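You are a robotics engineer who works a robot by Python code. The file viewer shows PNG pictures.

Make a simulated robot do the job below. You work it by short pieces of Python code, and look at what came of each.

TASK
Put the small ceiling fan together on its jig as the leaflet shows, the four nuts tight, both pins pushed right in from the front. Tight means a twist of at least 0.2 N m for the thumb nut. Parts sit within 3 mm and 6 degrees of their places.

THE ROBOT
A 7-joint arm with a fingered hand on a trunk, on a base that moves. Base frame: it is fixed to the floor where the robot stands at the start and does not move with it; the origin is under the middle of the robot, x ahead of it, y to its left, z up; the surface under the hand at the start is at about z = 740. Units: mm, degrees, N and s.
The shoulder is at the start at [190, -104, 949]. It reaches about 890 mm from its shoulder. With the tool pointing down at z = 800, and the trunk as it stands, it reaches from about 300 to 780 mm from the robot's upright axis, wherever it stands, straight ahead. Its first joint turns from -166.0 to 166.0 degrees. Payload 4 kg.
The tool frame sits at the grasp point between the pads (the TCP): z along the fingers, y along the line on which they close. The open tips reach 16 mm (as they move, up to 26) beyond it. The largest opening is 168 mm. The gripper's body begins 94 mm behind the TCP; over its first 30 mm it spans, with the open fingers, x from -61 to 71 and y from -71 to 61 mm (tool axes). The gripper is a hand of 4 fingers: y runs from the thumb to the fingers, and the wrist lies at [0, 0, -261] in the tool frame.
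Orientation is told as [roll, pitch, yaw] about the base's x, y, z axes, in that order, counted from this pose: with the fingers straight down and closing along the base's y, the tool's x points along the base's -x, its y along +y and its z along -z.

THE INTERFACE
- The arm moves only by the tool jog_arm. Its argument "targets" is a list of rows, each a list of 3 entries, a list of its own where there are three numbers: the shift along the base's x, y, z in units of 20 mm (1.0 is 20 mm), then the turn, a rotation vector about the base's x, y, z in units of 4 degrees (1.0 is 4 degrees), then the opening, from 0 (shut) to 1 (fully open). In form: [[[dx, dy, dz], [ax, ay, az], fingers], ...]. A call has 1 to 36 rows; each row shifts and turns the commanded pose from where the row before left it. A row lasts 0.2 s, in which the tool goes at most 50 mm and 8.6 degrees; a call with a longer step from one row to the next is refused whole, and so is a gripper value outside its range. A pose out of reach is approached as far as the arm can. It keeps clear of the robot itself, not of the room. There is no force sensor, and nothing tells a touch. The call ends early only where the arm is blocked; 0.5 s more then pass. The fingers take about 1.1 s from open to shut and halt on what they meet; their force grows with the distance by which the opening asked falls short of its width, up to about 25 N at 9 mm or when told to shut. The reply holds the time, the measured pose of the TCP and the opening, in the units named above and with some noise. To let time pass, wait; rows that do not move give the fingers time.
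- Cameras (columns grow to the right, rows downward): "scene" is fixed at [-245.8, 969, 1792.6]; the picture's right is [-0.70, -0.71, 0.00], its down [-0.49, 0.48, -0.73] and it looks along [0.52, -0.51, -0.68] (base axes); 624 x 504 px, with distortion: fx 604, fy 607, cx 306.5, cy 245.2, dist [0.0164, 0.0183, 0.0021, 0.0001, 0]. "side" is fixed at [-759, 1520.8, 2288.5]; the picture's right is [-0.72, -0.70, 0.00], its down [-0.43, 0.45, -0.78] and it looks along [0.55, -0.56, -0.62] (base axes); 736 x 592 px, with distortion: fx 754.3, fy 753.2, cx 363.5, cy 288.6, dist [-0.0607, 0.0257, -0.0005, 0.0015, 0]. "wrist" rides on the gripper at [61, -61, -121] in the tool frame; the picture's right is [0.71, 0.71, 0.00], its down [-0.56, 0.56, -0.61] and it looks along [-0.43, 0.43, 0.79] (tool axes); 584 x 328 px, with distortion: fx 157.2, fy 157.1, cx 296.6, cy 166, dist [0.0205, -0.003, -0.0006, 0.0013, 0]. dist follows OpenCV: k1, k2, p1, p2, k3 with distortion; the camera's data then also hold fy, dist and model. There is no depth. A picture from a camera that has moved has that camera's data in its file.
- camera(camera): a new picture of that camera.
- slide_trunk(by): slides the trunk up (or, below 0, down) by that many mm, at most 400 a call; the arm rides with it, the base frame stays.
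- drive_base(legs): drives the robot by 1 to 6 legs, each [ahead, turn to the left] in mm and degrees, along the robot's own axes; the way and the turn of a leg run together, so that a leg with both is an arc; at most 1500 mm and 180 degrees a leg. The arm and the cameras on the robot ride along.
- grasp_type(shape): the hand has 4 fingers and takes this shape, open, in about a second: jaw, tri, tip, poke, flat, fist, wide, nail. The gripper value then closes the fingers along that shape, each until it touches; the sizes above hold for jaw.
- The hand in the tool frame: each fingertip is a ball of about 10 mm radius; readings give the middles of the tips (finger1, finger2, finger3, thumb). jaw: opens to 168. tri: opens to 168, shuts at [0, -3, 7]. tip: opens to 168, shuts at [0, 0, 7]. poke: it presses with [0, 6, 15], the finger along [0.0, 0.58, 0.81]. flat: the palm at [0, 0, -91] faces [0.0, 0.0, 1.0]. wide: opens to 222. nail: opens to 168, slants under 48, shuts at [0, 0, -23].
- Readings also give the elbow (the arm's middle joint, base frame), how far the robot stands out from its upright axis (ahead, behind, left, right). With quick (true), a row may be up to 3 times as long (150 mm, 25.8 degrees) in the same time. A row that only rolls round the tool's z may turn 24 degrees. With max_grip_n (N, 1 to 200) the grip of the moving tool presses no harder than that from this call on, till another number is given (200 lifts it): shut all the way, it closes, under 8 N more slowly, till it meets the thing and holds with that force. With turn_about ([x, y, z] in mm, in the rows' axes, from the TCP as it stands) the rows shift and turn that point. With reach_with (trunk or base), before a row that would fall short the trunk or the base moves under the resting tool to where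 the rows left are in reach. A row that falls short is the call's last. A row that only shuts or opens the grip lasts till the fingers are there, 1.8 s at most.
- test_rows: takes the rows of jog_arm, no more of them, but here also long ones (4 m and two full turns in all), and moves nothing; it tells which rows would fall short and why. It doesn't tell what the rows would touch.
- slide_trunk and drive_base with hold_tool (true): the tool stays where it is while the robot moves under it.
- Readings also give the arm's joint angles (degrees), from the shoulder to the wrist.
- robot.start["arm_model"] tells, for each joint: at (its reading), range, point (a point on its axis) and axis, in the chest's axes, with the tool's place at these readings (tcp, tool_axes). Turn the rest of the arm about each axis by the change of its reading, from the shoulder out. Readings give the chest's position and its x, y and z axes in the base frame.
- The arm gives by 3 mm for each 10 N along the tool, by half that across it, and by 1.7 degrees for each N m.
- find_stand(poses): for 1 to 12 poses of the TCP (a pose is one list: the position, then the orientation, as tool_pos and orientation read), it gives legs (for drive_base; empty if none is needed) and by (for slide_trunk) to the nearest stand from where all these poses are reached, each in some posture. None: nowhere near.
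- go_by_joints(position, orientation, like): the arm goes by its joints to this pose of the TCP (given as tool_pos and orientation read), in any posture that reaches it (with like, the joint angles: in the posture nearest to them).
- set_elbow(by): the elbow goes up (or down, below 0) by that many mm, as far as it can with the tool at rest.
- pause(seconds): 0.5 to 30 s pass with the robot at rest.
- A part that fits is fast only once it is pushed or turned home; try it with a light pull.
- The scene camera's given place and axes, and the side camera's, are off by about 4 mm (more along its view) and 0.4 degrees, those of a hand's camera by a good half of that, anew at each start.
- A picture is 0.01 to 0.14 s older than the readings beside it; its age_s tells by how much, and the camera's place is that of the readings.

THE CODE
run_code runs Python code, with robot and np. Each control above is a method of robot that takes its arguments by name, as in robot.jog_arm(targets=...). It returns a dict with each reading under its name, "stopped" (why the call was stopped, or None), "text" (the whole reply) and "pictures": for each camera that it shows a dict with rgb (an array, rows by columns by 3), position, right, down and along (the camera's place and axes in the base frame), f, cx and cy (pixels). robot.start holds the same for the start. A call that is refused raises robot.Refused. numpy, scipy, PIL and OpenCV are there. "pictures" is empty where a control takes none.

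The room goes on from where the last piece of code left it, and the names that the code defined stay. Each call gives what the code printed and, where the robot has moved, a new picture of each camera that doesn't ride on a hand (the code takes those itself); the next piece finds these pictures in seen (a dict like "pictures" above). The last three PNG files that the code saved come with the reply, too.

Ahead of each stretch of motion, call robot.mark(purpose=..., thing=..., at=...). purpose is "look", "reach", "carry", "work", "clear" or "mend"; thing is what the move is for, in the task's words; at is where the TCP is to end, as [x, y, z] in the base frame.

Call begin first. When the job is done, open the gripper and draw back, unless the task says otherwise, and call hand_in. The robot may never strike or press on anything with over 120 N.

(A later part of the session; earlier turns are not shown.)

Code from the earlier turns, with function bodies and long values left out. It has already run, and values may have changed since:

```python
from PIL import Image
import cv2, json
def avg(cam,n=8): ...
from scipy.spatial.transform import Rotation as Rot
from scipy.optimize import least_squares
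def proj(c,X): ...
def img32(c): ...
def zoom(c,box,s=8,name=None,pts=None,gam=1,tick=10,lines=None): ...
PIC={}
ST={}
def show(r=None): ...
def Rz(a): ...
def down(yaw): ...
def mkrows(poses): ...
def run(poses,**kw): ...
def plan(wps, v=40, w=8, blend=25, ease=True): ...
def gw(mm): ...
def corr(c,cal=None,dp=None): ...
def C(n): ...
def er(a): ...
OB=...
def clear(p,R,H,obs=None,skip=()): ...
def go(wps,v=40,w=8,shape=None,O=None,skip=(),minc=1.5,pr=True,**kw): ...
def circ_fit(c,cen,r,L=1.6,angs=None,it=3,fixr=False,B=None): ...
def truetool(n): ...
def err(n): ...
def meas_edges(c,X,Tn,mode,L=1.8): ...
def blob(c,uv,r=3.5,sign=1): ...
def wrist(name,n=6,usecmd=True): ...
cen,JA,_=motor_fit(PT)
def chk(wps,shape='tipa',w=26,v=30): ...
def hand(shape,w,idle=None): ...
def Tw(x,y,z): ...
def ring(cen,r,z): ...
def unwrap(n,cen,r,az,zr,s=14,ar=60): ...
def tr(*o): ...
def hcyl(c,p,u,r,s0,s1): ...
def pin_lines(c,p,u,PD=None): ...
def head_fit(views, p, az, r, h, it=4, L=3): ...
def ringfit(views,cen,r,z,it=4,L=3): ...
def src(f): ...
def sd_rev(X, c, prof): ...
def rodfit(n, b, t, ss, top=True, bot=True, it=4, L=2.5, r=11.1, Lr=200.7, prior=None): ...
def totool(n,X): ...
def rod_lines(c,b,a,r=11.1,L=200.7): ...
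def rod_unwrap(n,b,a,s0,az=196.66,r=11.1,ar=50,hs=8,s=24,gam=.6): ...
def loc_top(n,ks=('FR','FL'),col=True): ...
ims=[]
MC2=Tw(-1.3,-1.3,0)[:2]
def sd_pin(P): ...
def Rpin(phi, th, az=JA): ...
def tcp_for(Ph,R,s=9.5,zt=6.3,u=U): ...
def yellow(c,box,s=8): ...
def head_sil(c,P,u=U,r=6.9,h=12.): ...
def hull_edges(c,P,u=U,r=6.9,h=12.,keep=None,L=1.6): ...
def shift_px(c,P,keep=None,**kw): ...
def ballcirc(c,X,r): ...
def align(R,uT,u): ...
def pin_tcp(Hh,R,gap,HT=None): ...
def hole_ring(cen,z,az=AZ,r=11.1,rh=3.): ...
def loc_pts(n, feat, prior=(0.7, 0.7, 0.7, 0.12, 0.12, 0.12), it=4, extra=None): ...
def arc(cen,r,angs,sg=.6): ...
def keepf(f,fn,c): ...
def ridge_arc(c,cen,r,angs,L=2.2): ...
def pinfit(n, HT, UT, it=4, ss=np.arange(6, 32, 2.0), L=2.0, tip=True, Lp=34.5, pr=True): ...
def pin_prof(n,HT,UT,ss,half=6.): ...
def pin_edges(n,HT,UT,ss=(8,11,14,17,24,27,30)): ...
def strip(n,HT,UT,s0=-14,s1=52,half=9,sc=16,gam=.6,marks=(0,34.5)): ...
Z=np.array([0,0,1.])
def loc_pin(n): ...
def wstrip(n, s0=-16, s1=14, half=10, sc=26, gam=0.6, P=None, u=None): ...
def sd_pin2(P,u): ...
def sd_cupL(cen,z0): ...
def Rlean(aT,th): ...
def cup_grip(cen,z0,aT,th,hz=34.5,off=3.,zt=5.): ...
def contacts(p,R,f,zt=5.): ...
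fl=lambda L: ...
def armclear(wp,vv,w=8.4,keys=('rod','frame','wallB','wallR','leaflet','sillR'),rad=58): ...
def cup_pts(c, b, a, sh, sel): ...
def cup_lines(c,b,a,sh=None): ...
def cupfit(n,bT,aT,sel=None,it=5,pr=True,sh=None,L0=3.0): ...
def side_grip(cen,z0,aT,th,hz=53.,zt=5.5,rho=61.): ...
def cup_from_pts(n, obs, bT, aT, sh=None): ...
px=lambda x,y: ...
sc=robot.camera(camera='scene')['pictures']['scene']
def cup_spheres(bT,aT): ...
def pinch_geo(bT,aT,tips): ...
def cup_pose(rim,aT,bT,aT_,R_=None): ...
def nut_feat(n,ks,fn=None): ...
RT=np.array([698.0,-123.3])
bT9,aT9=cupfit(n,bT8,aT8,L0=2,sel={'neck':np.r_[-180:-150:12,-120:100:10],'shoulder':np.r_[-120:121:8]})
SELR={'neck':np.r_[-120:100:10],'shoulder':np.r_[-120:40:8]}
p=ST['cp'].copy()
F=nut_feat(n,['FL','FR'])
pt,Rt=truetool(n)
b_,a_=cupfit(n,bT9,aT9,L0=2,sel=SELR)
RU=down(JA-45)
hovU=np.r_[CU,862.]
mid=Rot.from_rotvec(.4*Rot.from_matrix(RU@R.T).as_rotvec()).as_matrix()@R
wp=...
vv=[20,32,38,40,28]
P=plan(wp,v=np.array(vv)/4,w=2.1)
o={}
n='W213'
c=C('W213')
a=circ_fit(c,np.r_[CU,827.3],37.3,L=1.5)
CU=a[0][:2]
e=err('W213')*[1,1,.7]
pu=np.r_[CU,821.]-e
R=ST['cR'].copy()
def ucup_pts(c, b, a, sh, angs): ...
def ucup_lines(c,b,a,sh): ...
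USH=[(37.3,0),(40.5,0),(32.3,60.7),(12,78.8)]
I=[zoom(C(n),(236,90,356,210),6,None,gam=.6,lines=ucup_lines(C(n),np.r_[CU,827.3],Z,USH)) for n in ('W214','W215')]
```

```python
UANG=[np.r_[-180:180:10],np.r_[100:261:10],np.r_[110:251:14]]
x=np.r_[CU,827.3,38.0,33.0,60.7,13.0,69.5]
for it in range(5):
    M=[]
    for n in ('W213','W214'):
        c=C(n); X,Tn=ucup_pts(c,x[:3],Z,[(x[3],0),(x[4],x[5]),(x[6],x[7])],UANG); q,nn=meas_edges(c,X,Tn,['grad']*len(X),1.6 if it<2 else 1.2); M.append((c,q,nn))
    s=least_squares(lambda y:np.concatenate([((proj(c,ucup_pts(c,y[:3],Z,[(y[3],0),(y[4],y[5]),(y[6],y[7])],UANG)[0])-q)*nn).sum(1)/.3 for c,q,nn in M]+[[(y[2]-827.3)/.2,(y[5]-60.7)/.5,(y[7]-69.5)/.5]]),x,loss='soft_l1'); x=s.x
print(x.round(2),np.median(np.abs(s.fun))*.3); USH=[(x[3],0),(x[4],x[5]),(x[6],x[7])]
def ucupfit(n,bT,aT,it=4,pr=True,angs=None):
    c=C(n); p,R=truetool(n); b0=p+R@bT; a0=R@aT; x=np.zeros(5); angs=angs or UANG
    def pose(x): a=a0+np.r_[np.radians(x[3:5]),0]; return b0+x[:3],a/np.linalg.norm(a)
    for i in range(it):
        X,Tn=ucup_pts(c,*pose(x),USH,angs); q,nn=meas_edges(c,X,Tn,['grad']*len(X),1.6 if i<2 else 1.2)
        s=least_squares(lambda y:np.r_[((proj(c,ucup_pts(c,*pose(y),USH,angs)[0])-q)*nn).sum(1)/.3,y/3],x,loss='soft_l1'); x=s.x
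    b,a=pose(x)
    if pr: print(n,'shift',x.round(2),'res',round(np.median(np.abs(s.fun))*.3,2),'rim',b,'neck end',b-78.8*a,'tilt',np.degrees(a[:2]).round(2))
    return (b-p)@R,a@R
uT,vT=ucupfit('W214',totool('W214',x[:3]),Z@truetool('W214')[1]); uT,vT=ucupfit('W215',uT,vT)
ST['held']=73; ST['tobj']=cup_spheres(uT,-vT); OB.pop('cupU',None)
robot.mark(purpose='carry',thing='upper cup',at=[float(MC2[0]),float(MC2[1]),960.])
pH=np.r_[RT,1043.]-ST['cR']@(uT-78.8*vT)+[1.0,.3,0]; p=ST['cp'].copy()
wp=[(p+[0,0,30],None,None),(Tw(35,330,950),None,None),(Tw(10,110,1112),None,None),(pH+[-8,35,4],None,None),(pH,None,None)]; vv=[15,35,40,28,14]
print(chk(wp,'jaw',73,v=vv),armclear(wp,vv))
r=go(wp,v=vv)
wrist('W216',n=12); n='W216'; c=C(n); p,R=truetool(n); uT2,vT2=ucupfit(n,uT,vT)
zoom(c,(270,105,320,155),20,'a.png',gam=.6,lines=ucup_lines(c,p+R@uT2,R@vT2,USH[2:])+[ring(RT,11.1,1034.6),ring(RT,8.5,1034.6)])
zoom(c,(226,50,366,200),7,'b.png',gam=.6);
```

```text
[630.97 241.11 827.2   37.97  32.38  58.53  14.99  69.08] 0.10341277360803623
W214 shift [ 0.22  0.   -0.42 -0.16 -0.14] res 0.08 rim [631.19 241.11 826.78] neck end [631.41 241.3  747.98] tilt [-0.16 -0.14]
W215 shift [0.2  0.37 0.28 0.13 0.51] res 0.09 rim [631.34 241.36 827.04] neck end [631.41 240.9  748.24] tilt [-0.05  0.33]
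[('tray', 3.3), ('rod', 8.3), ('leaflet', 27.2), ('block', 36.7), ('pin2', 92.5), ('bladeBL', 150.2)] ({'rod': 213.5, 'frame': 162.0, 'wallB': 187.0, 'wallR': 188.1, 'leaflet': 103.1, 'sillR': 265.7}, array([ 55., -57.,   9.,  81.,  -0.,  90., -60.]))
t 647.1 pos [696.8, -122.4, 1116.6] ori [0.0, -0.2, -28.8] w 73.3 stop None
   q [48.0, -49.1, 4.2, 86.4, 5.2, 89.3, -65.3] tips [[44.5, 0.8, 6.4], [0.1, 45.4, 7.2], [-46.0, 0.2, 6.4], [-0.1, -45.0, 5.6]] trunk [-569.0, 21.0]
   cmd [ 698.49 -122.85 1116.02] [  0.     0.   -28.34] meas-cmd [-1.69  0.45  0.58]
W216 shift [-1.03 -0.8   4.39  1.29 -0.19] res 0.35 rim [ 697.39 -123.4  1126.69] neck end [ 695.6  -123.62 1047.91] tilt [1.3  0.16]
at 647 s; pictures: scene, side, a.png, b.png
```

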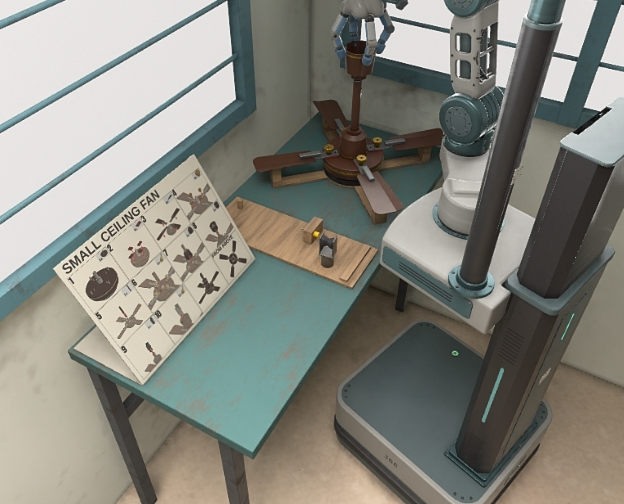

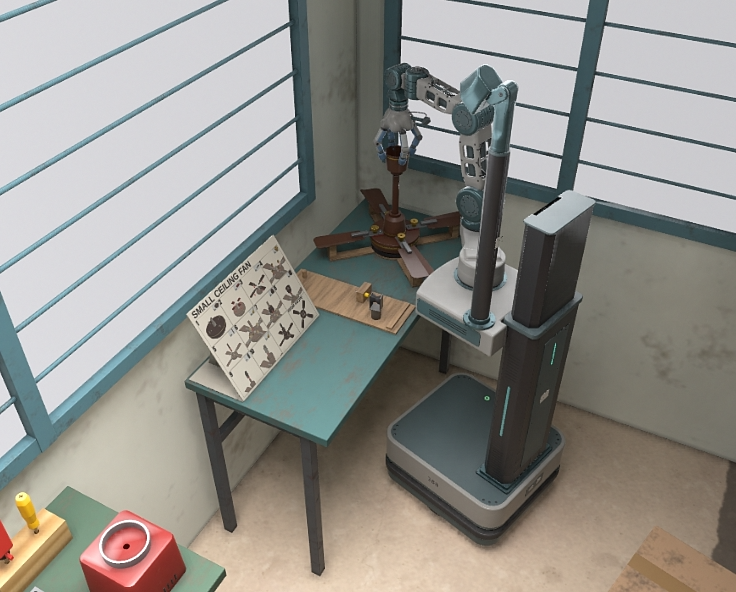

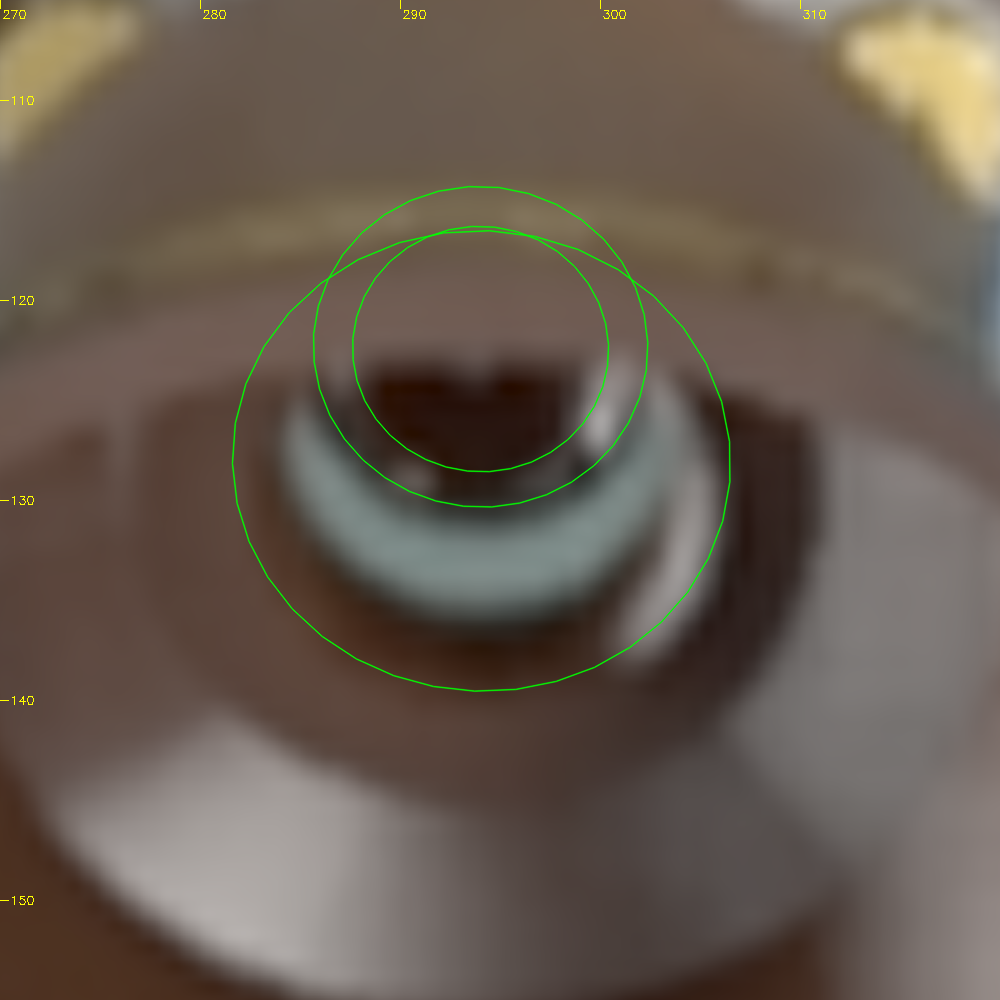

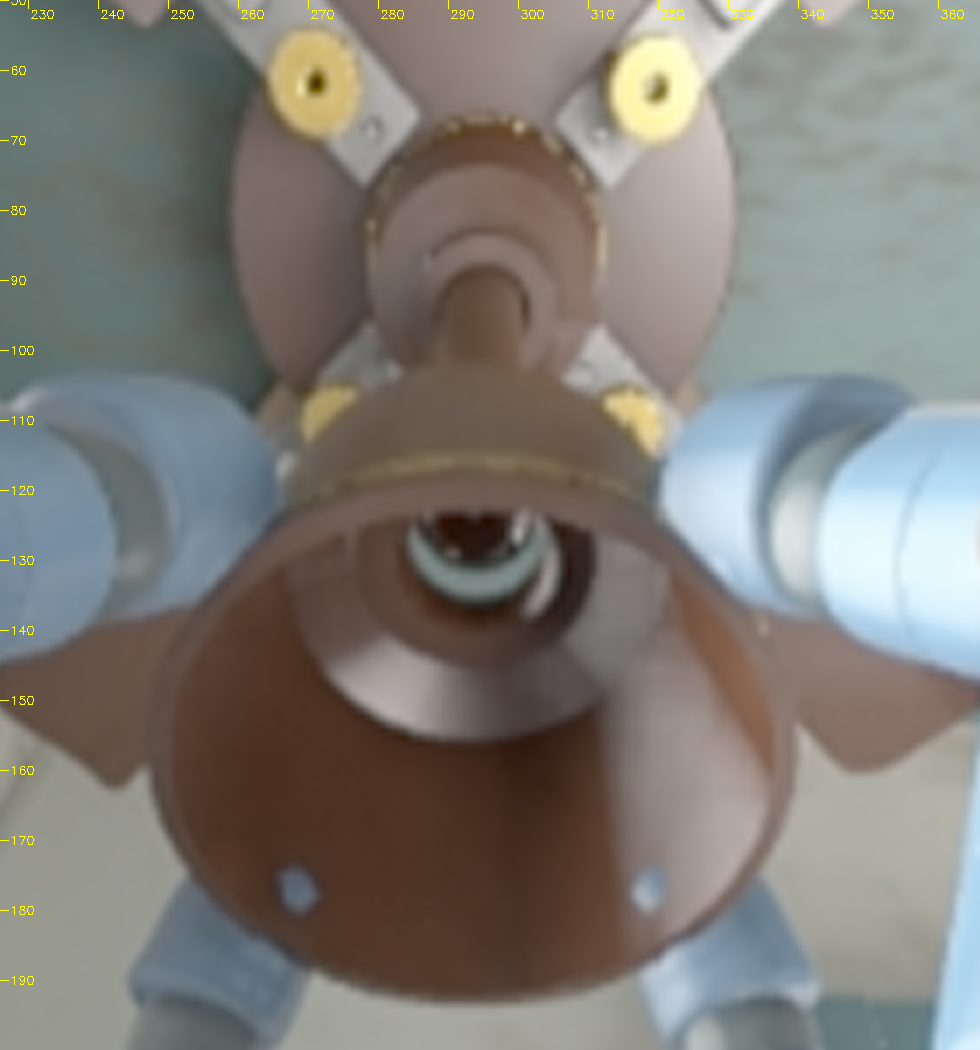

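```python
p=ST['cp'].copy()+[.4,-.3,0]
r=go([(p-[0,0,6],None,None),(p-[0,0,24],None,None)],v=[4,4.5])
dz=ST['p'][2]-ST['cp'][2]; wrist('W217',n=4)
zoom(C('W217'),(226,50,366,200),5,'b.png',gam=.6)
if dz<2.5:
    r=go([(p-[0,0,100],None,None),(p-[0,0,147],None,None)],v=[18,12])
    wrist('W218',n=8); n='W218'; c=C(n); p_,R_=truetool(n)
    print('neck end',p_+R_@(uT-78.8*vT))
    zoom(c,(226,50,366,230),6,'a.png',gam=.6,lines=ucup_lines(c,p_+R_@uT,R_@vT,USH[:2])+[ring(RT,11.1,1034.6)])
```

```text
t 649.1 pos [696.2, -123.0, 1091.3] ori [0.0, -0.3, -28.8] w 73.4 stop None
   q [54.0, -56.2, 6.9, 88.1, 1.5, 84.8, -60.6] tips [[44.5, 0.8, 6.4], [0.7, 46.0, 5.0], [-46.0, 0.2, 6.4], [-0.1, -45.0, 5.6]] trunk [-569.0, 21.0]
   cmd [ 698.89 -123.15 1092.02] [  0.     0.   -28.34] meas-cmd [-2.69  0.15 -0.72]
t 651.6 pos [697.3, -124.5, 969.8] ori [0.0, -0.3, -28.8] w 73.3 stop None
   q [57.1, -59.5, 13.0, 105.0, 0.1, 61.9, -58.9] tips [[44.5, 0.8, 6.4], [0.7, 46.0, 5.0], [-46.0, 0.2, 6.4], [-0.1, -45.0, 5.6]] trunk [-569.0, 21.0]
   cmd [ 698.89 -123.15  969.02] [  0.     0.   -28.34] meas-cmd [-1.59 -1.35  0.78]
neck end [ 698.76 -123.7   896.17]
at 652 s; pictures: scene, side, b.png, a.png
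```

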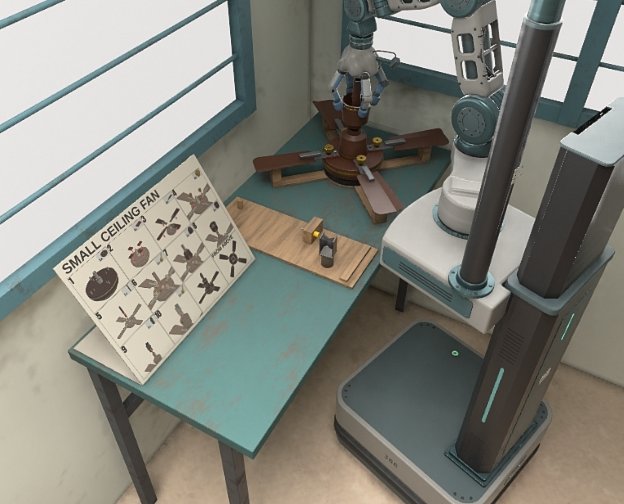

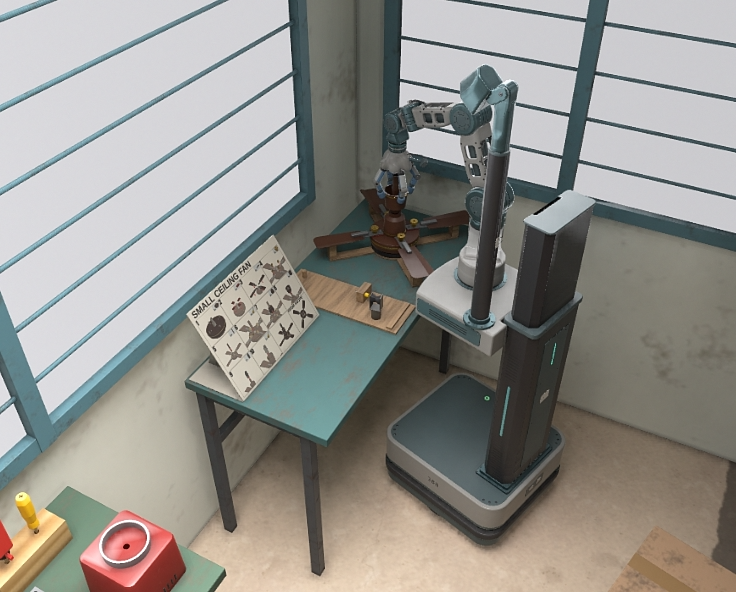

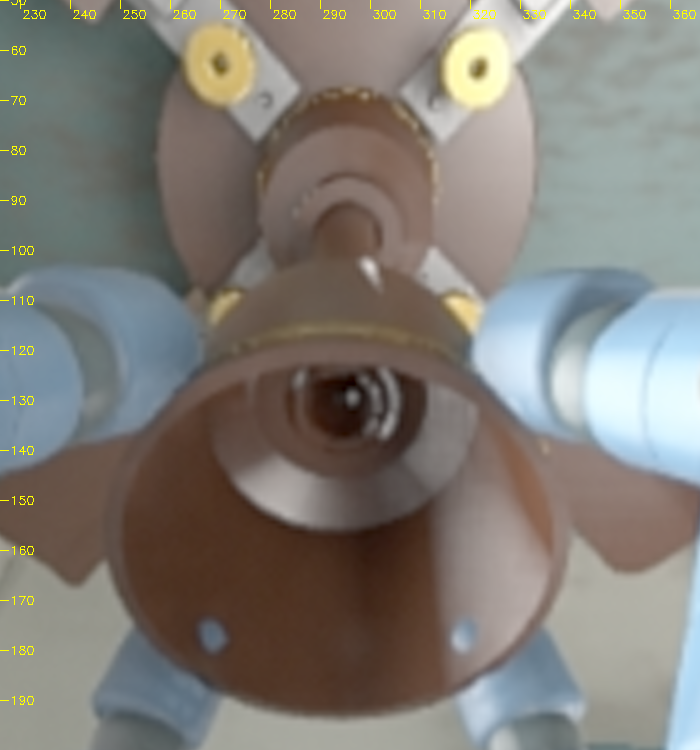

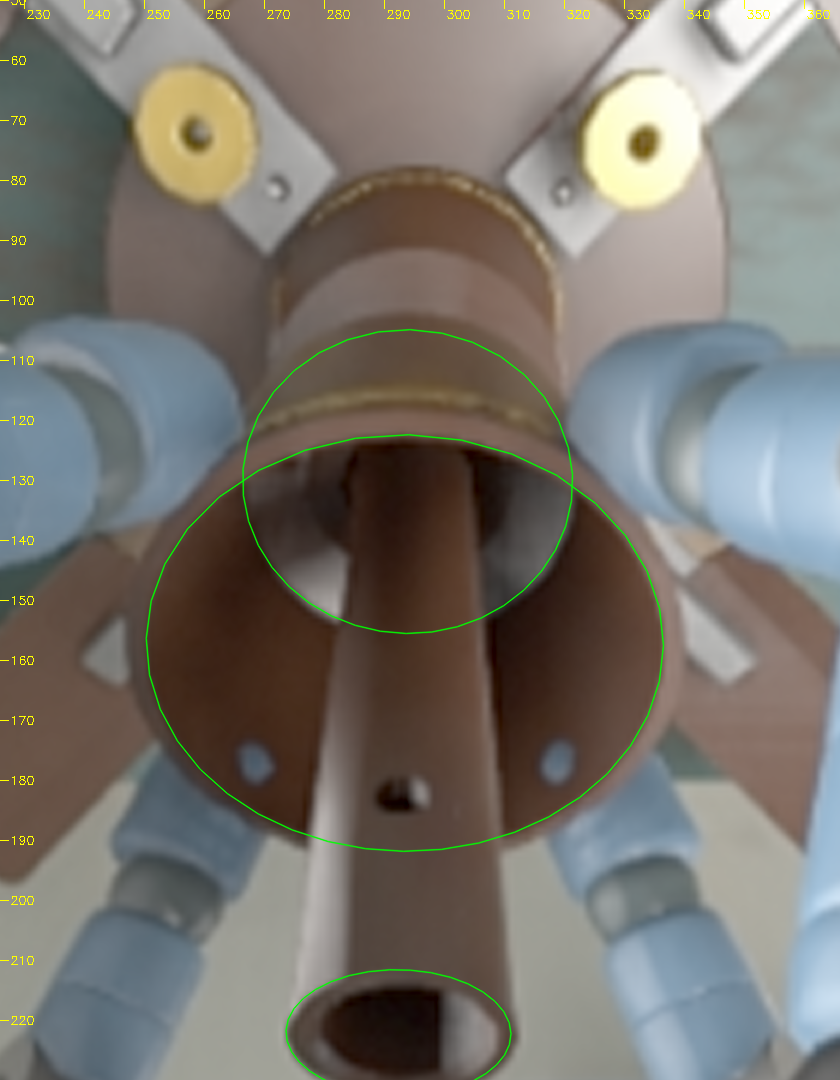

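```python
p=ST['cp'].copy()+[-.3,.3,0]
r=go([(p-[0,0,10.5],None,None)],v=3)
wrist('W219',n=10); n='W219'; F=nut_feat(n,['FL','FR']); loc_pts(n,F); c=C(n); p_,R_=truetool(n)
print('neck end if no slip',p_+R_@(uT-78.8*vT))
UA2=[np.r_[-150:151:10],np.r_[95:130:8,232:266:8],np.r_[100:101]]
ucupfit(n,uT,vT,angs=UA2); ucupfit('W218',uT,vT,angs=UA2)
zoom(c,(226,60,366,250),6,'a.png',gam=.6,lines=ucup_lines(c,p_+R_@uT,R_@vT,USH[:2])+[ring(RT,11.1,1034.6)]);
```

```text
t 653.3 pos [696.9, -123.3, 958.4] ori [0.0, -0.3, -28.8] w 73.7 stop None
   q [57.1, -59.8, 13.9, 106.1, 0.3, 59.9, -58.7] tips [[44.5, 0.8, 6.4], [0.7, 46.0, 5.0], [-46.0, 0.2, 6.4], [-0.1, -45.0, 5.6]] trunk [-569.0, 21.0]
   cmd [ 698.59 -122.85  958.52] [  0.     0.   -28.34] meas-cmd [-1.69 -0.45 -0.12]
W219 dp [-0.67 -0.92 -0.08  0.08 -0.07 -0.16] res [(0.16, 0.28), (-0.15, 0.17)] err [-1.52 -0.78 -0.28]
neck end if no slip [ 697.75 -124.04  885.22]
W219 shift [ 0.14 -0.08  0.5  -0.13 -0.41] res 0.08 rim [ 697.89 -123.51  964.52] neck end [ 698.07 -123.56  885.72] tilt [-0.13  0.03]
W218 shift [ 0.14 -0.06  0.43 -0.01 -0.52] res 0.07 rim [ 698.85 -123.28  975.4 ] neck end [ 698.91 -123.05  896.6 ] tilt [-0.04 -0.17]
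at 653 s; pictures: scene, side, a.png
```

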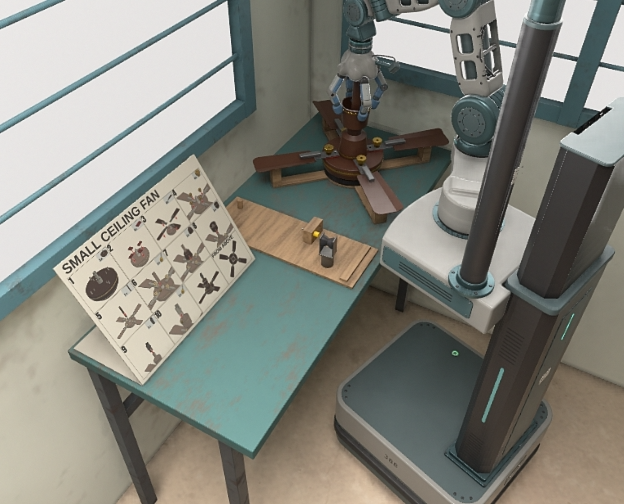

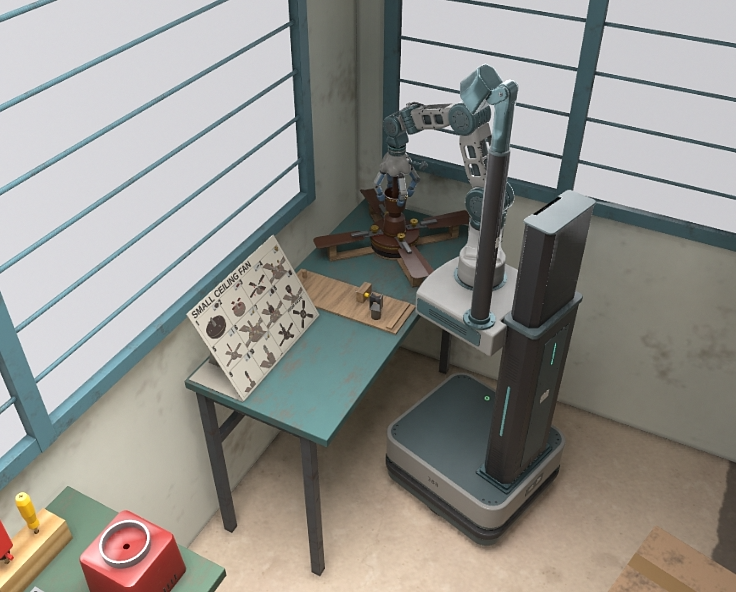

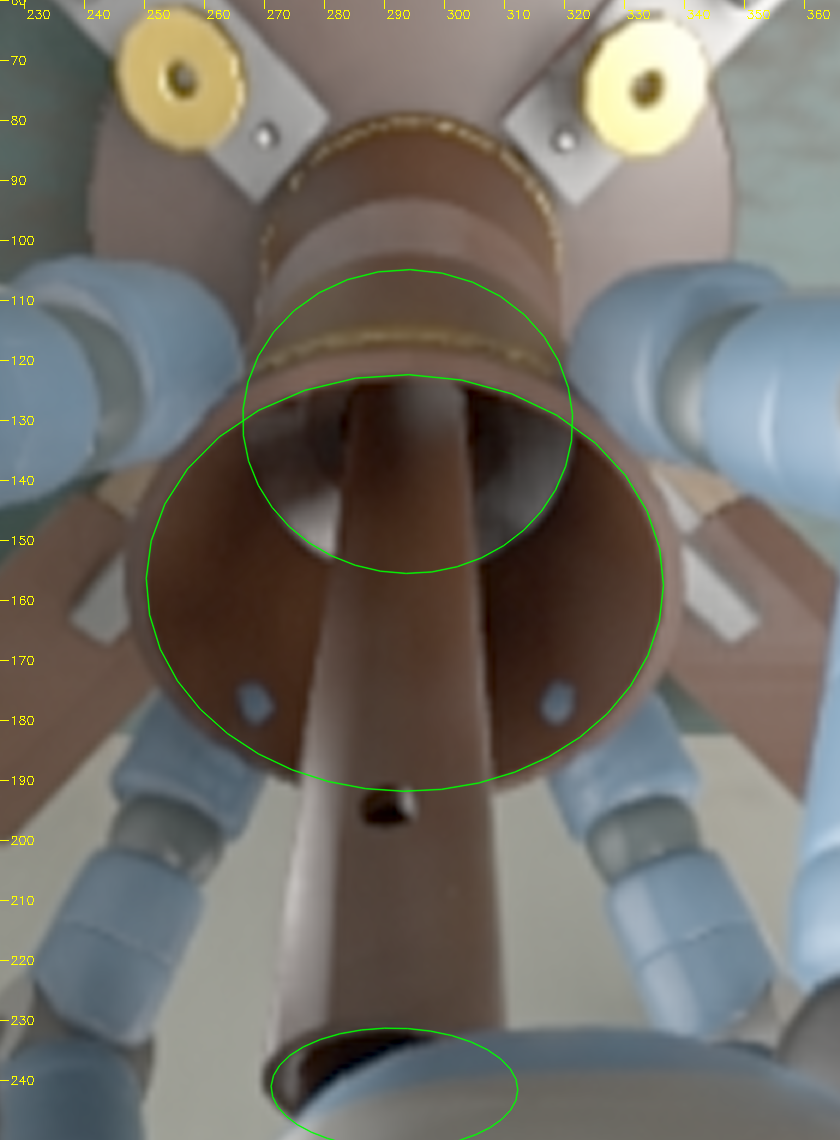

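```python
p=ST['cp'].copy()+[.3,.2,0]
r=go([(p-[0,0,3],None,None)],v=1.5)
wrist('W220',n=10); n='W220'; F=nut_feat(n,['FL','FR']); loc_pts(n,F); c=C(n); p_,R_=truetool(n)
ucupfit(n,uT,vT,angs=UA2)
sc=robot.camera(camera='scene')['pictures']['scene']; ims=[robot.camera(camera='scene')['pictures']['scene'] for _ in range(8)]; sc=avg(ims)
zoom(corr(sc),(325,85,390,175),11,'a.png',gam=.6);
def rowof(n,X): return proj(C(n),X)
print('rod hole rows',[blob(C(m),(290.,v),3,-1).round(2) for m,v in (('W219',194.5),('W220',197))])
```

```text
t 654.4 pos [696.9, -123.3, 958.0] ori [-0.1, -0.3, -28.8] w 73.2 stop None
   q [57.0, -59.8, 13.9, 106.2, 0.4, 59.7, -58.8] tips [[44.5, 0.8, 6.4], [0.7, 46.0, 5.0], [-46.0, 0.2, 6.4], [-0.1, -45.0, 5.6]] trunk [-569.0, 21.0]
   cmd [ 698.89 -122.65  955.52] [  0.     0.   -28.34] meas-cmd [-1.99 -0.65  2.48]
W220 dp [-0.56 -0.94  0.34  0.09 -0.05 -0.1 ] res [(0.12, 0.3), (-0.12, 0.17)] err [-1.49 -1.    1.67]
W220 shift [ 0.06 -0.15  0.97  0.09 -0.45] res 0.1 rim [ 698.14 -123.59  963.94] neck end [ 698.07 -123.68  885.14] tilt [0.05 0.07]
Traceback (most recent call last):
  File "code324", line 5, in <module>
    sc=robot.camera(camera='scene')['pictures']['scene']; ims=[robot.camera(camera='scene')['pictures']['scene'] for _ in range(8)]; sc=avg(ims)
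                                                                                                                                        ~~~^^^^^
  File "code2", line 6, in avg
    r=robot.camera(camera=cam)['pictures'][cam]; ims.append(r)
      ~~~~~~~~~~~~^^^^^^^^^^^^
Refused: Expecting ',' delimiter: line 1 column 200001 (char 200000)
at 654 s; pictures: scene, side
```

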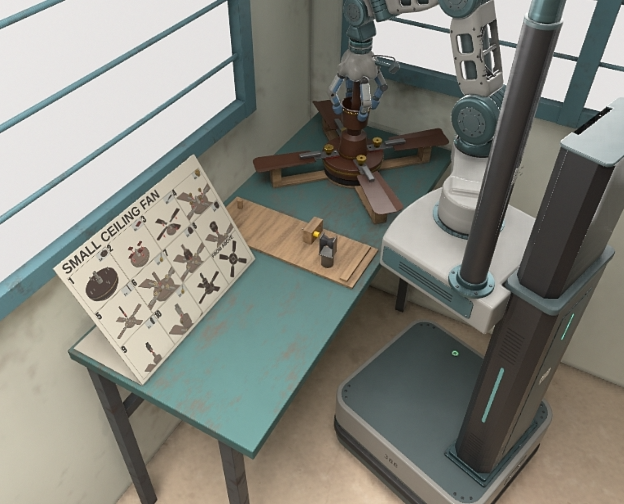

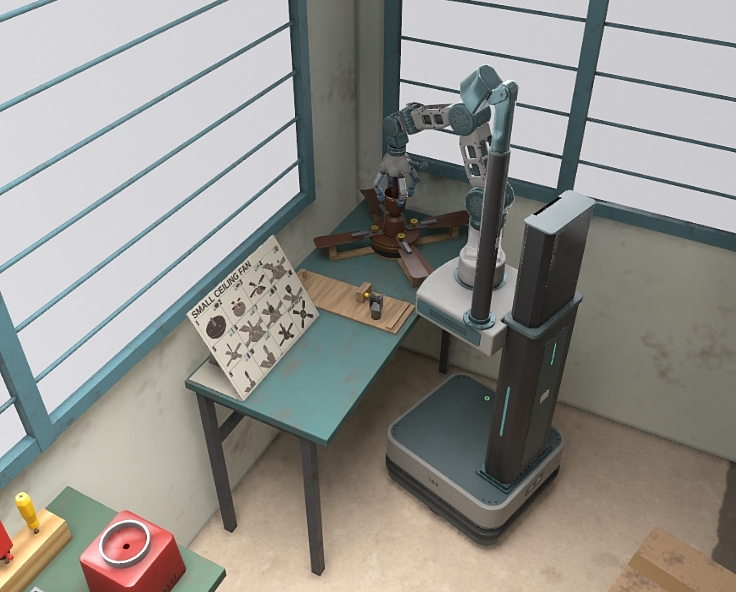

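```python
SK=np.array([474.2,206.9,792.]); I=[]
for n in PIC:
    c=C(n) if n[0]=='W' else None
    if c is None: continue
    uv=proj(c,SK); d=c['position']-SK; D=np.linalg.norm(d)
    if 25<uv[0]<560 and 25<uv[1]<232 and D<330: I.append((round(D),n,round(np.degrees(np.arctan2(d[1],d[0]))%360),round(np.degrees(np.arcsin(d[2]/D))),uv.round()))
for i in sorted(I,key=lambda x:x[0])[:40]: print(i)
def crop(n,X,mm=62,px_=420,gam=.6,lines=None):
    c=C(n) if n[0]=='W' else corr(PIC[n]); d=X-c['position']; D=np.linalg.norm(d); d/=D; e=np.cross(d,Z); e/=np.linalg.norm(e); f=np.cross(d,e)
    s=np.linspace(-mm,mm,px_); A,B=np.meshgrid(s,s); uv=proj(c,X+A[...,None]*e+B[...,None]*f).astype(np.float32); im=cv2.remap(img32(c),uv[...,0],uv[...,1],cv2.INTER_CUBIC)
    im=(255*(np.clip(im,0,255)/255)**gam).astype(np.uint8).copy(); cv2.putText(im,n,(5,15),0,.5,(0,255,255),1)
    for L in lines or []:
        Y=np.array(L,float)-c['position']; Y=Y*(D/(Y@d))[:,None]; q=((np.c_[Y@e,Y@f]+mm)/(2*mm)*(px_-1)*16).round().astype(np.int32); cv2.polylines(im,[q],False,(0,255,0),1,cv2.LINE_AA,4)
    return im
ns=['W184','W187','W188','W45','W50','W52','W42','W144']
im=[crop(n,SK) for n in ns]; Image.fromarray(np.vstack([np.hstack(im[:4]),np.hstack(im[4:])])).save('a.png')
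```

```text
(132, 'W5', 172, 38, array([397., 175.]))
(133, 'W31', 153, 44, array([371., 169.]))
(146, 'W4', 172, 44, array([391., 158.]))
(147, 'W30', 153, 48, array([366., 158.]))
(148, 'W6', 171, 45, array([387., 153.]))
(148, 'W7', 171, 46, array([387., 152.]))
(148, 'W8', 171, 45, array([387., 153.]))
(151, 'W32', 154, 50, array([362., 152.]))
(175, 'W23', 181, 32, array([289., 220.]))
(175, 'W24', 181, 32, array([288., 221.]))
(179, 'W52', 177, 35, array([282., 212.]))
(179, 'W53', 177, 35, array([283., 212.]))
(179, 'W54', 176, 35, array([282., 213.]))
(183, 'W22', 181, 36, array([289., 210.]))
(186, 'W45', 144, 28, array([150., 203.]))
(187, 'W46', 144, 28, array([151., 203.]))
(187, 'W55', 176, 37, array([281., 205.]))
(188, 'W56', 176, 37, array([281., 205.]))
(189, 'W15', 223, 30, array([396., 213.]))
(189, 'W25', 181, 39, array([290., 202.]))
(193, 'W51', 176, 41, array([285., 197.]))
(195, 'W14', 223, 34, array([388., 201.]))
(196, 'W47', 144, 33, array([167., 186.]))
(199, 'W44', 145, 33, array([169., 187.]))
(202, 'W16', 223, 35, array([385., 195.]))
(202, 'W187', 280, 15, array([384., 156.]))
(204, 'W186', 281, 15, array([385., 155.]))
(205, 'W185', 281, 15, array([385., 155.]))
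(220, 'W48', 145, 40, array([186., 167.]))
(222, 'W188', 269, 23, array([342., 149.]))
(228, 'W184', 279, 22, array([370., 141.]))
(237, 'W50', 176, 51, array([287., 168.]))
(264, 'W3', 223, 52, array([360., 150.]))
(319, 'W2', 246, 58, array([405.,  75.]))
at 654 s; pictures: a.png
```

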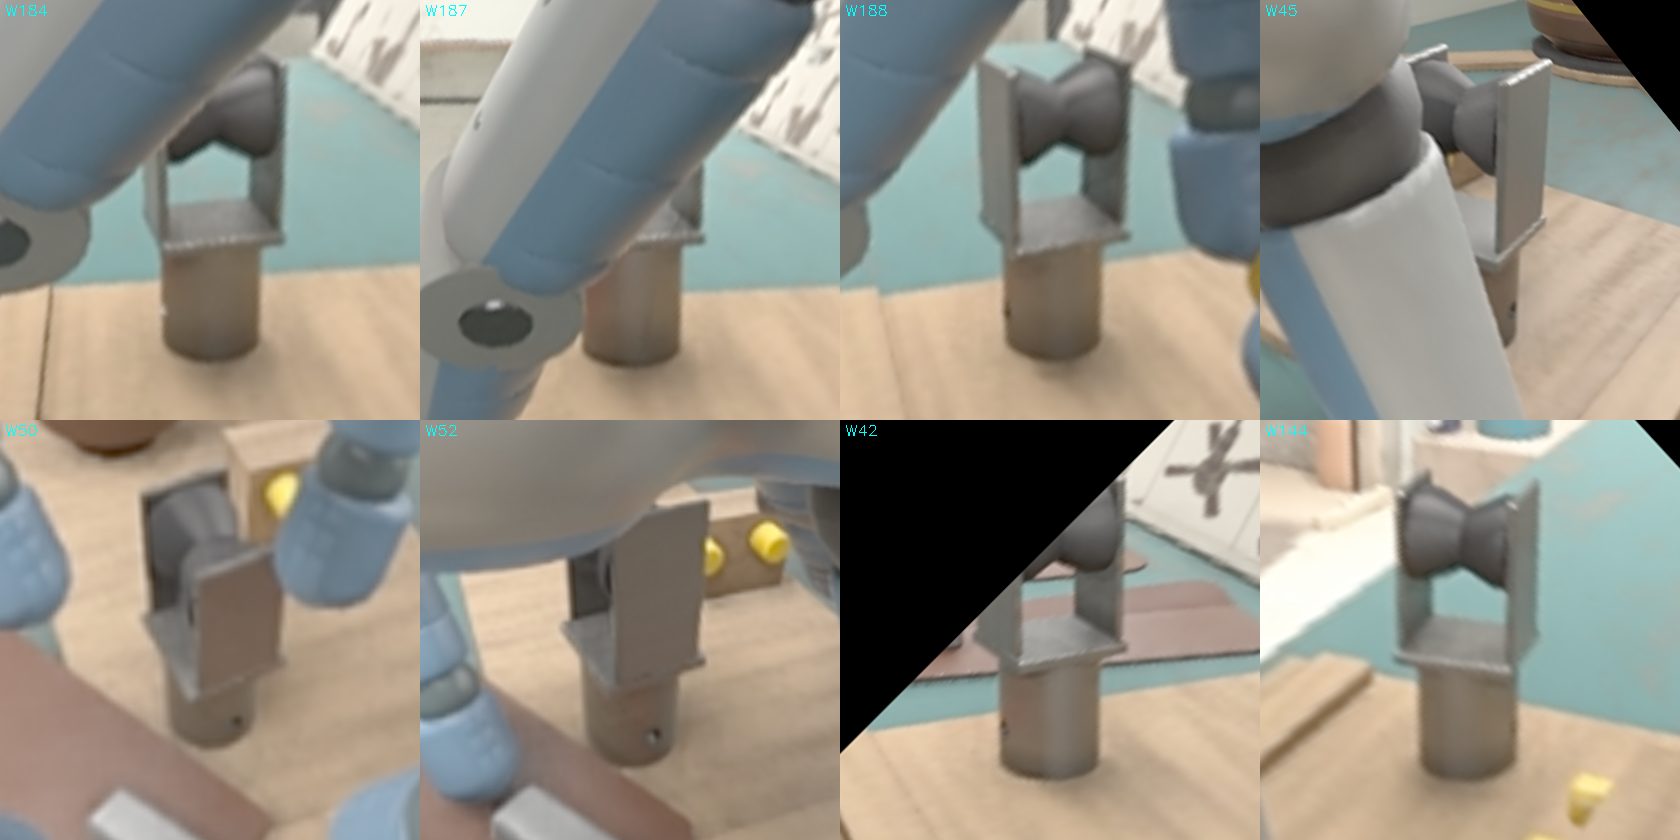

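```python
SP=dict(x=474.2,y=206.9,z0=748.3,yaw=23.,rs=14.7,hs=36.3,tp=3.,px=16.7,py=15.5,cy=12.7,H=88.5,hh=12.6,ct=2.6)
def sk_frame(S): return np.array([S['x'],S['y'],S['z0']]),Rz(S['yaw'])
def sk_lines(c,S,o=None,Rk_=None):
    if o is None: o,Rk_=sk_frame(S)
    L=[]; px,py,cy,h0,h1,H,ct=S['px'],S['py'],S['cy'],S['hs'],S['hs']+S['tp'],S['H'],S['ct']
    L.append([[px,py,h1],[-px,py,h1],[-px,-py,h1],[px,-py,h1],[px,py,h1]])
    for s in (1,-1): L.append([[s*px,cy,h1],[s*px,cy,H],[s*px,-cy,H],[s*px,-cy,h1]])
    cl=Rk_.T@(c['position']-o); a0=np.arctan2(cl[1],cl[0]); da=np.arccos(S['rs']/np.hypot(cl[0],cl[1])); t=a0+np.linspace(-da,da,19); B=np.c_[S['rs']*np.cos(t),S['rs']*np.sin(t),0*t]
    L.append(np.vstack([B[0]+[0,0,h0],B,B[-1]+[0,0,h0]]))
    t=np.radians(np.arange(0,361,20)); L.append(np.c_[-np.sqrt(S['rs']**2-(3*np.cos(t))**2),3*np.cos(t),S['hh']+3*np.sin(t)])
    return [np.array(l,float)@Rk_.T+o for l in L]
ns=['W188','W184','W45','W50','W52','W42','W144','W3']
im=[crop(n,SK,mm=56,lines=sk_lines(C(n),SP)) for n in ns]; Image.fromarray(np.vstack([np.hstack(im[:4]),np.hstack(im[4:])])).save('a.png')
ns=['W22','W25','W55','W14','W16','W4','W30','W48']
im=[crop(n,SK,mm=56,lines=sk_lines(C(n),SP)) for n in ns]; Image.fromarray(np.vstack([np.hstack(im[:4]),np.hstack(im[4:])])).save('b.png')
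```

```text
at 654 s; pictures: a.png, b.png
```

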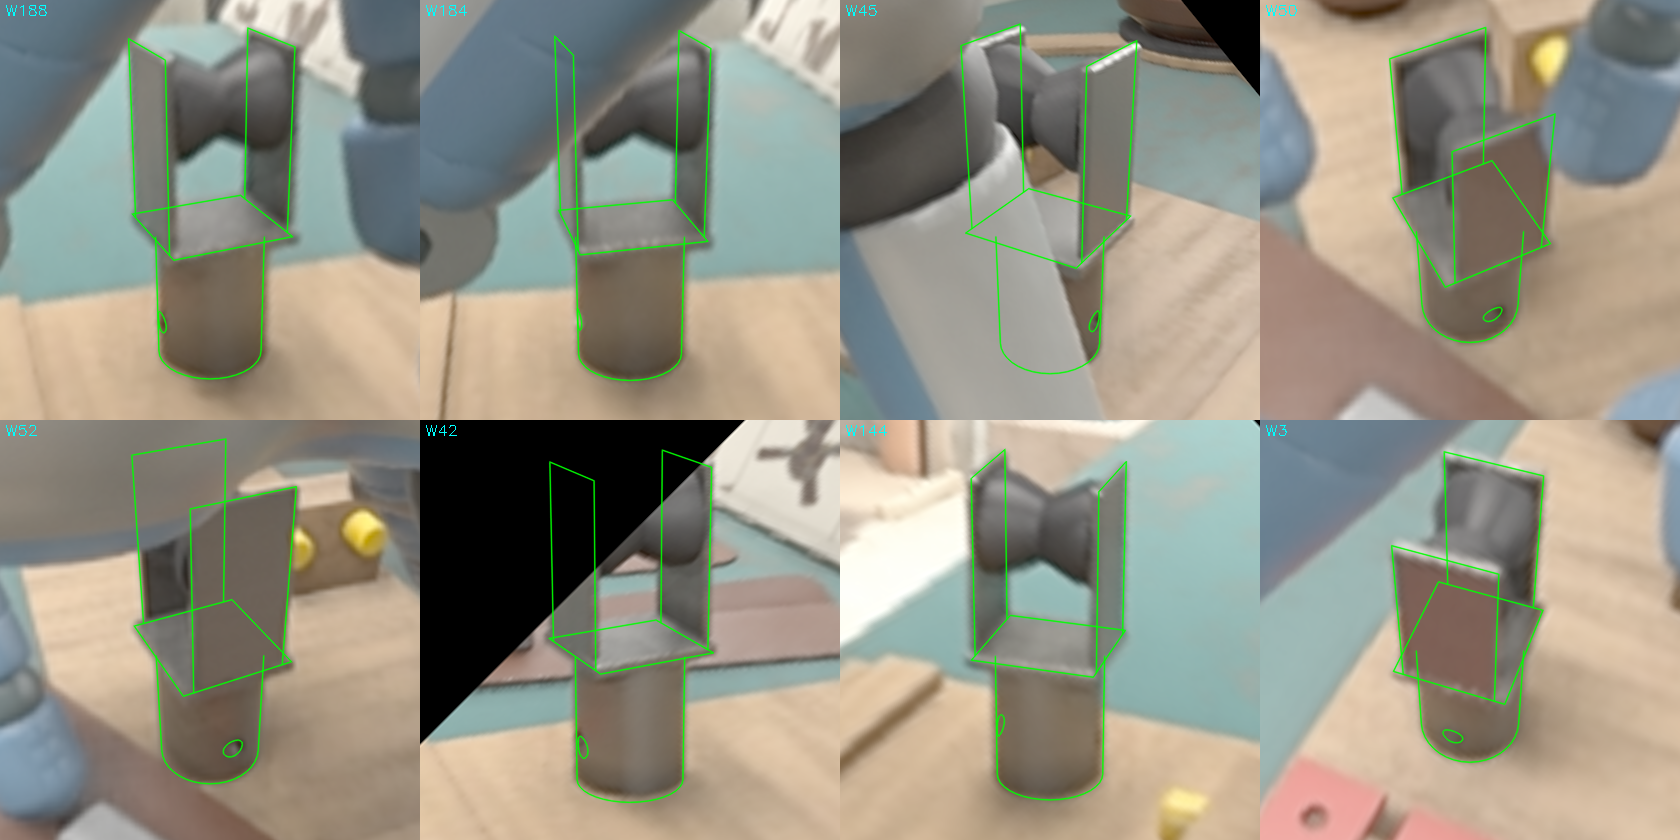

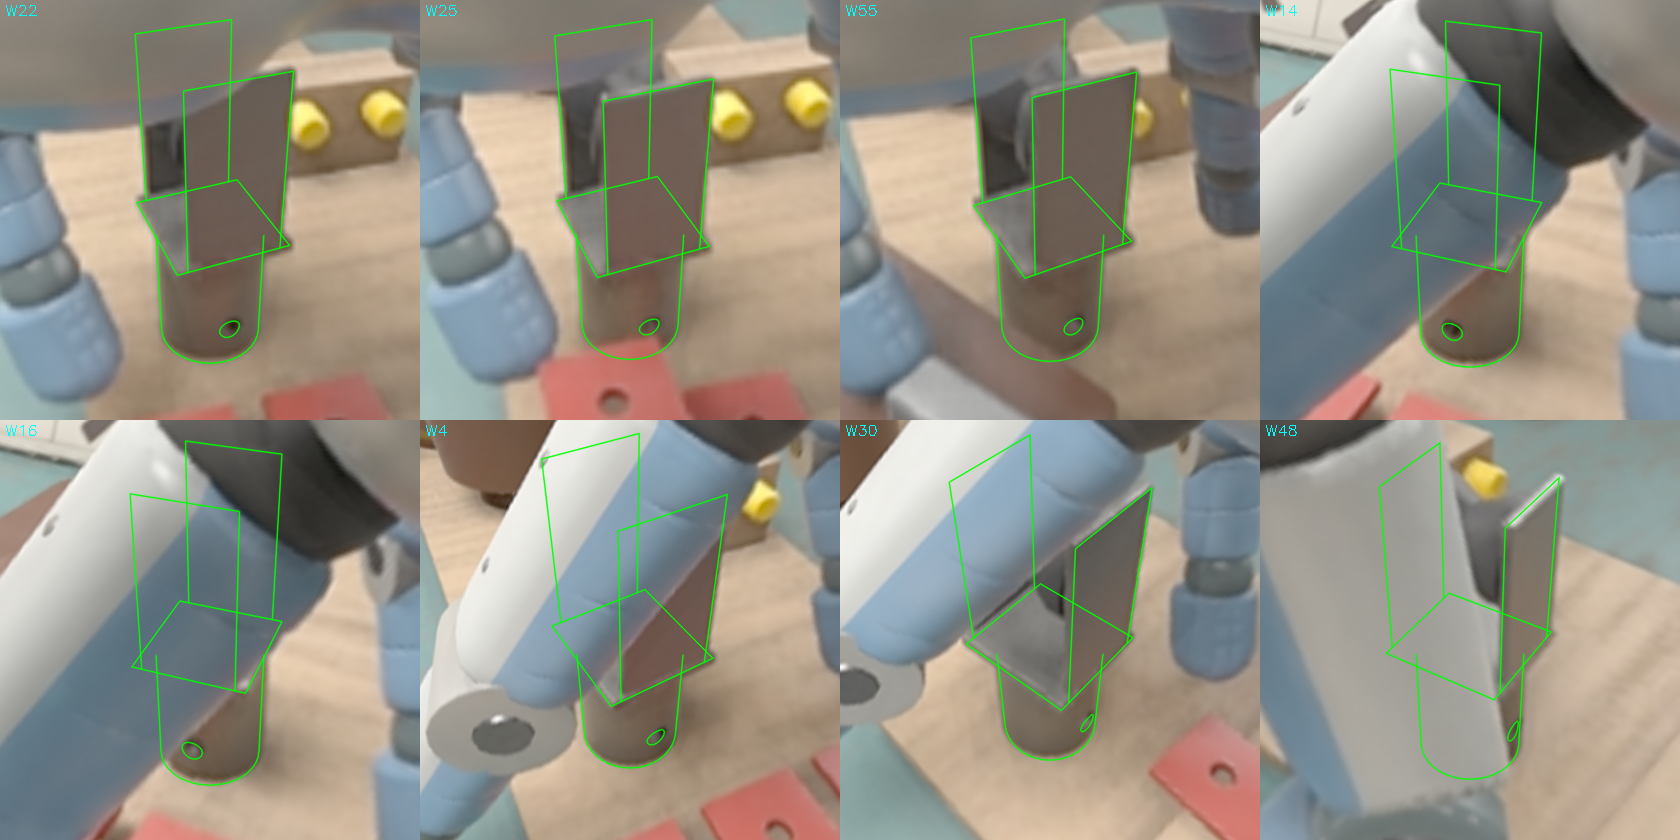

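```python
def sk_edges(c,S,parts,o=None,Rk_=None):
    L=sk_lines(c,S,o,Rk_); X=[];Tn=[]
    def seg(a,b,k,f0=.12,f1=.88):
        for f in np.linspace(f0,f1,k): X.append(a+f*(b-a)); Tn.append((b-a)/np.linalg.norm(b-a))
    for p_ in parts:
        if p_=='fL': seg(L[2][0],L[2][1],8)
        if p_=='fT': seg(L[2][1],L[2][2],6)
        if p_=='fR': seg(L[2][3],L[2][2],8)
        if p_=='bL': seg(L[1][0],L[1][1],8)
        if p_=='bT': seg(L[1][1],L[1][2],6)
        if p_=='bR': seg(L[1][3],L[1][2],8)
        if p_=='pF': seg(L[0][1],L[0][2],6)
        if p_=='pR': seg(L[0][2],L[0][3],6)
        if p_=='pL': seg(L[0][0],L[0][1],6)
        if p_=='s1': seg(L[3][1],L[3][0],5,.05,.5)
        if p_=='s2': seg(L[3][-2],L[3][-1],5,.05,.5)
        if p_=='arc':
            for i in range(2,18,2): seg(L[3][i],L[3][i+1],1,.5,.5)
    return np.array(X),np.array(Tn)
VW={'W22':['fR','pF','s1','s2','arc','pL'],'W25':['fR','fT','pF','s1','s2','pL'],'W52':['fR','fT','pF','s1','s2','arc','pL'],'W55':['fR','fT','pF','s1','s2','pL'],'W50':['fT','pF','s1','s2','arc','bL','pL'],'W188':['fL','bR','s1','s2','arc'],'W184':['bR','s1','s2','arc'],'W144':['fR','bL','s1','s2','arc'],'W3':['fL','pF','bR','pR','s1','s2','arc'],'W42':['s1','s2','arc']}
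keys=['x','y','yaw','rs','px','py','cy','H','hs']; x=np.r_[[SP[k] for k in keys],np.zeros(3*len(VW))]
def mk(y,i): S=dict(SP); S.update(zip(keys,y[:9])); S['x']+=y[9+3*i]; S['y']+=y[10+3*i]; S['z0']+=y[11+3*i]; return S
for it in range(4):
    M=[]
    for i,(n,pp) in enumerate(VW.items()):
        c=C(n); X,Tn=sk_edges(c,mk(x,i),pp); q,nn=meas_edges(c,X,Tn,['grad']*len(X),1.3); M.append((c,pp,q,nn))
    def f(y):
        r=np.concatenate([((proj(c,sk_edges(c,mk(y,i),pp)[0])-q)*nn).sum(1)/.6 for i,(c,pp,q,nn) in enumerate(M)]); r=np.sign(r)*np.sqrt(2*(np.sqrt(1+4*r*r)-1))/2
        return np.r_[r,y[9:]/.5]
    s=least_squares(f,x); x=s.x
print(dict(zip(keys,x[:9].round(2))),np.median(np.abs(s.fun))*.6); print(x[9:].reshape(-1,3).round(1))
SP.update(zip(keys,x[:9])); I=[]
for i,n in enumerate(VW):
    if n in('W22','W52','W25','W55'):
        S=mk(x,i); I.append(rod_unwrap(n,np.array([S['x'],S['y'],S['z0']]),Z,12.6,az=180+SP['yaw'],r=SP['rs'],ar=32,s=22))
Image.fromarray(np.hstack(I)).save('a.png')
```

```text
{'x': np.float64(474.56), 'y': np.float64(206.78), 'yaw': np.float64(23.31), 'rs': np.float64(15.03), 'px': np.float64(17.65), 'py': np.float64(16.03), 'cy': np.float64(12.67), 'H': np.float64(89.08), 'hs': np.float64(34.95)} 0.1463465540956923
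[[ 0.2  0.   0.2]
 [ 0.2  0.   0.1]
 [ 0.   0.  -0. ]
 [ 0.2 -0.1  0.3]
 [-0.  -0.4 -0.2]
 [ 0.3 -0.   0.1]
 [ 0.   0.1  0.2]
 [-0.6 -0.3  0.2]
 [ 0.1  0.2  0.1]
 [-0.4  0.4  0.9]]
at 654 s; pictures: a.png
```

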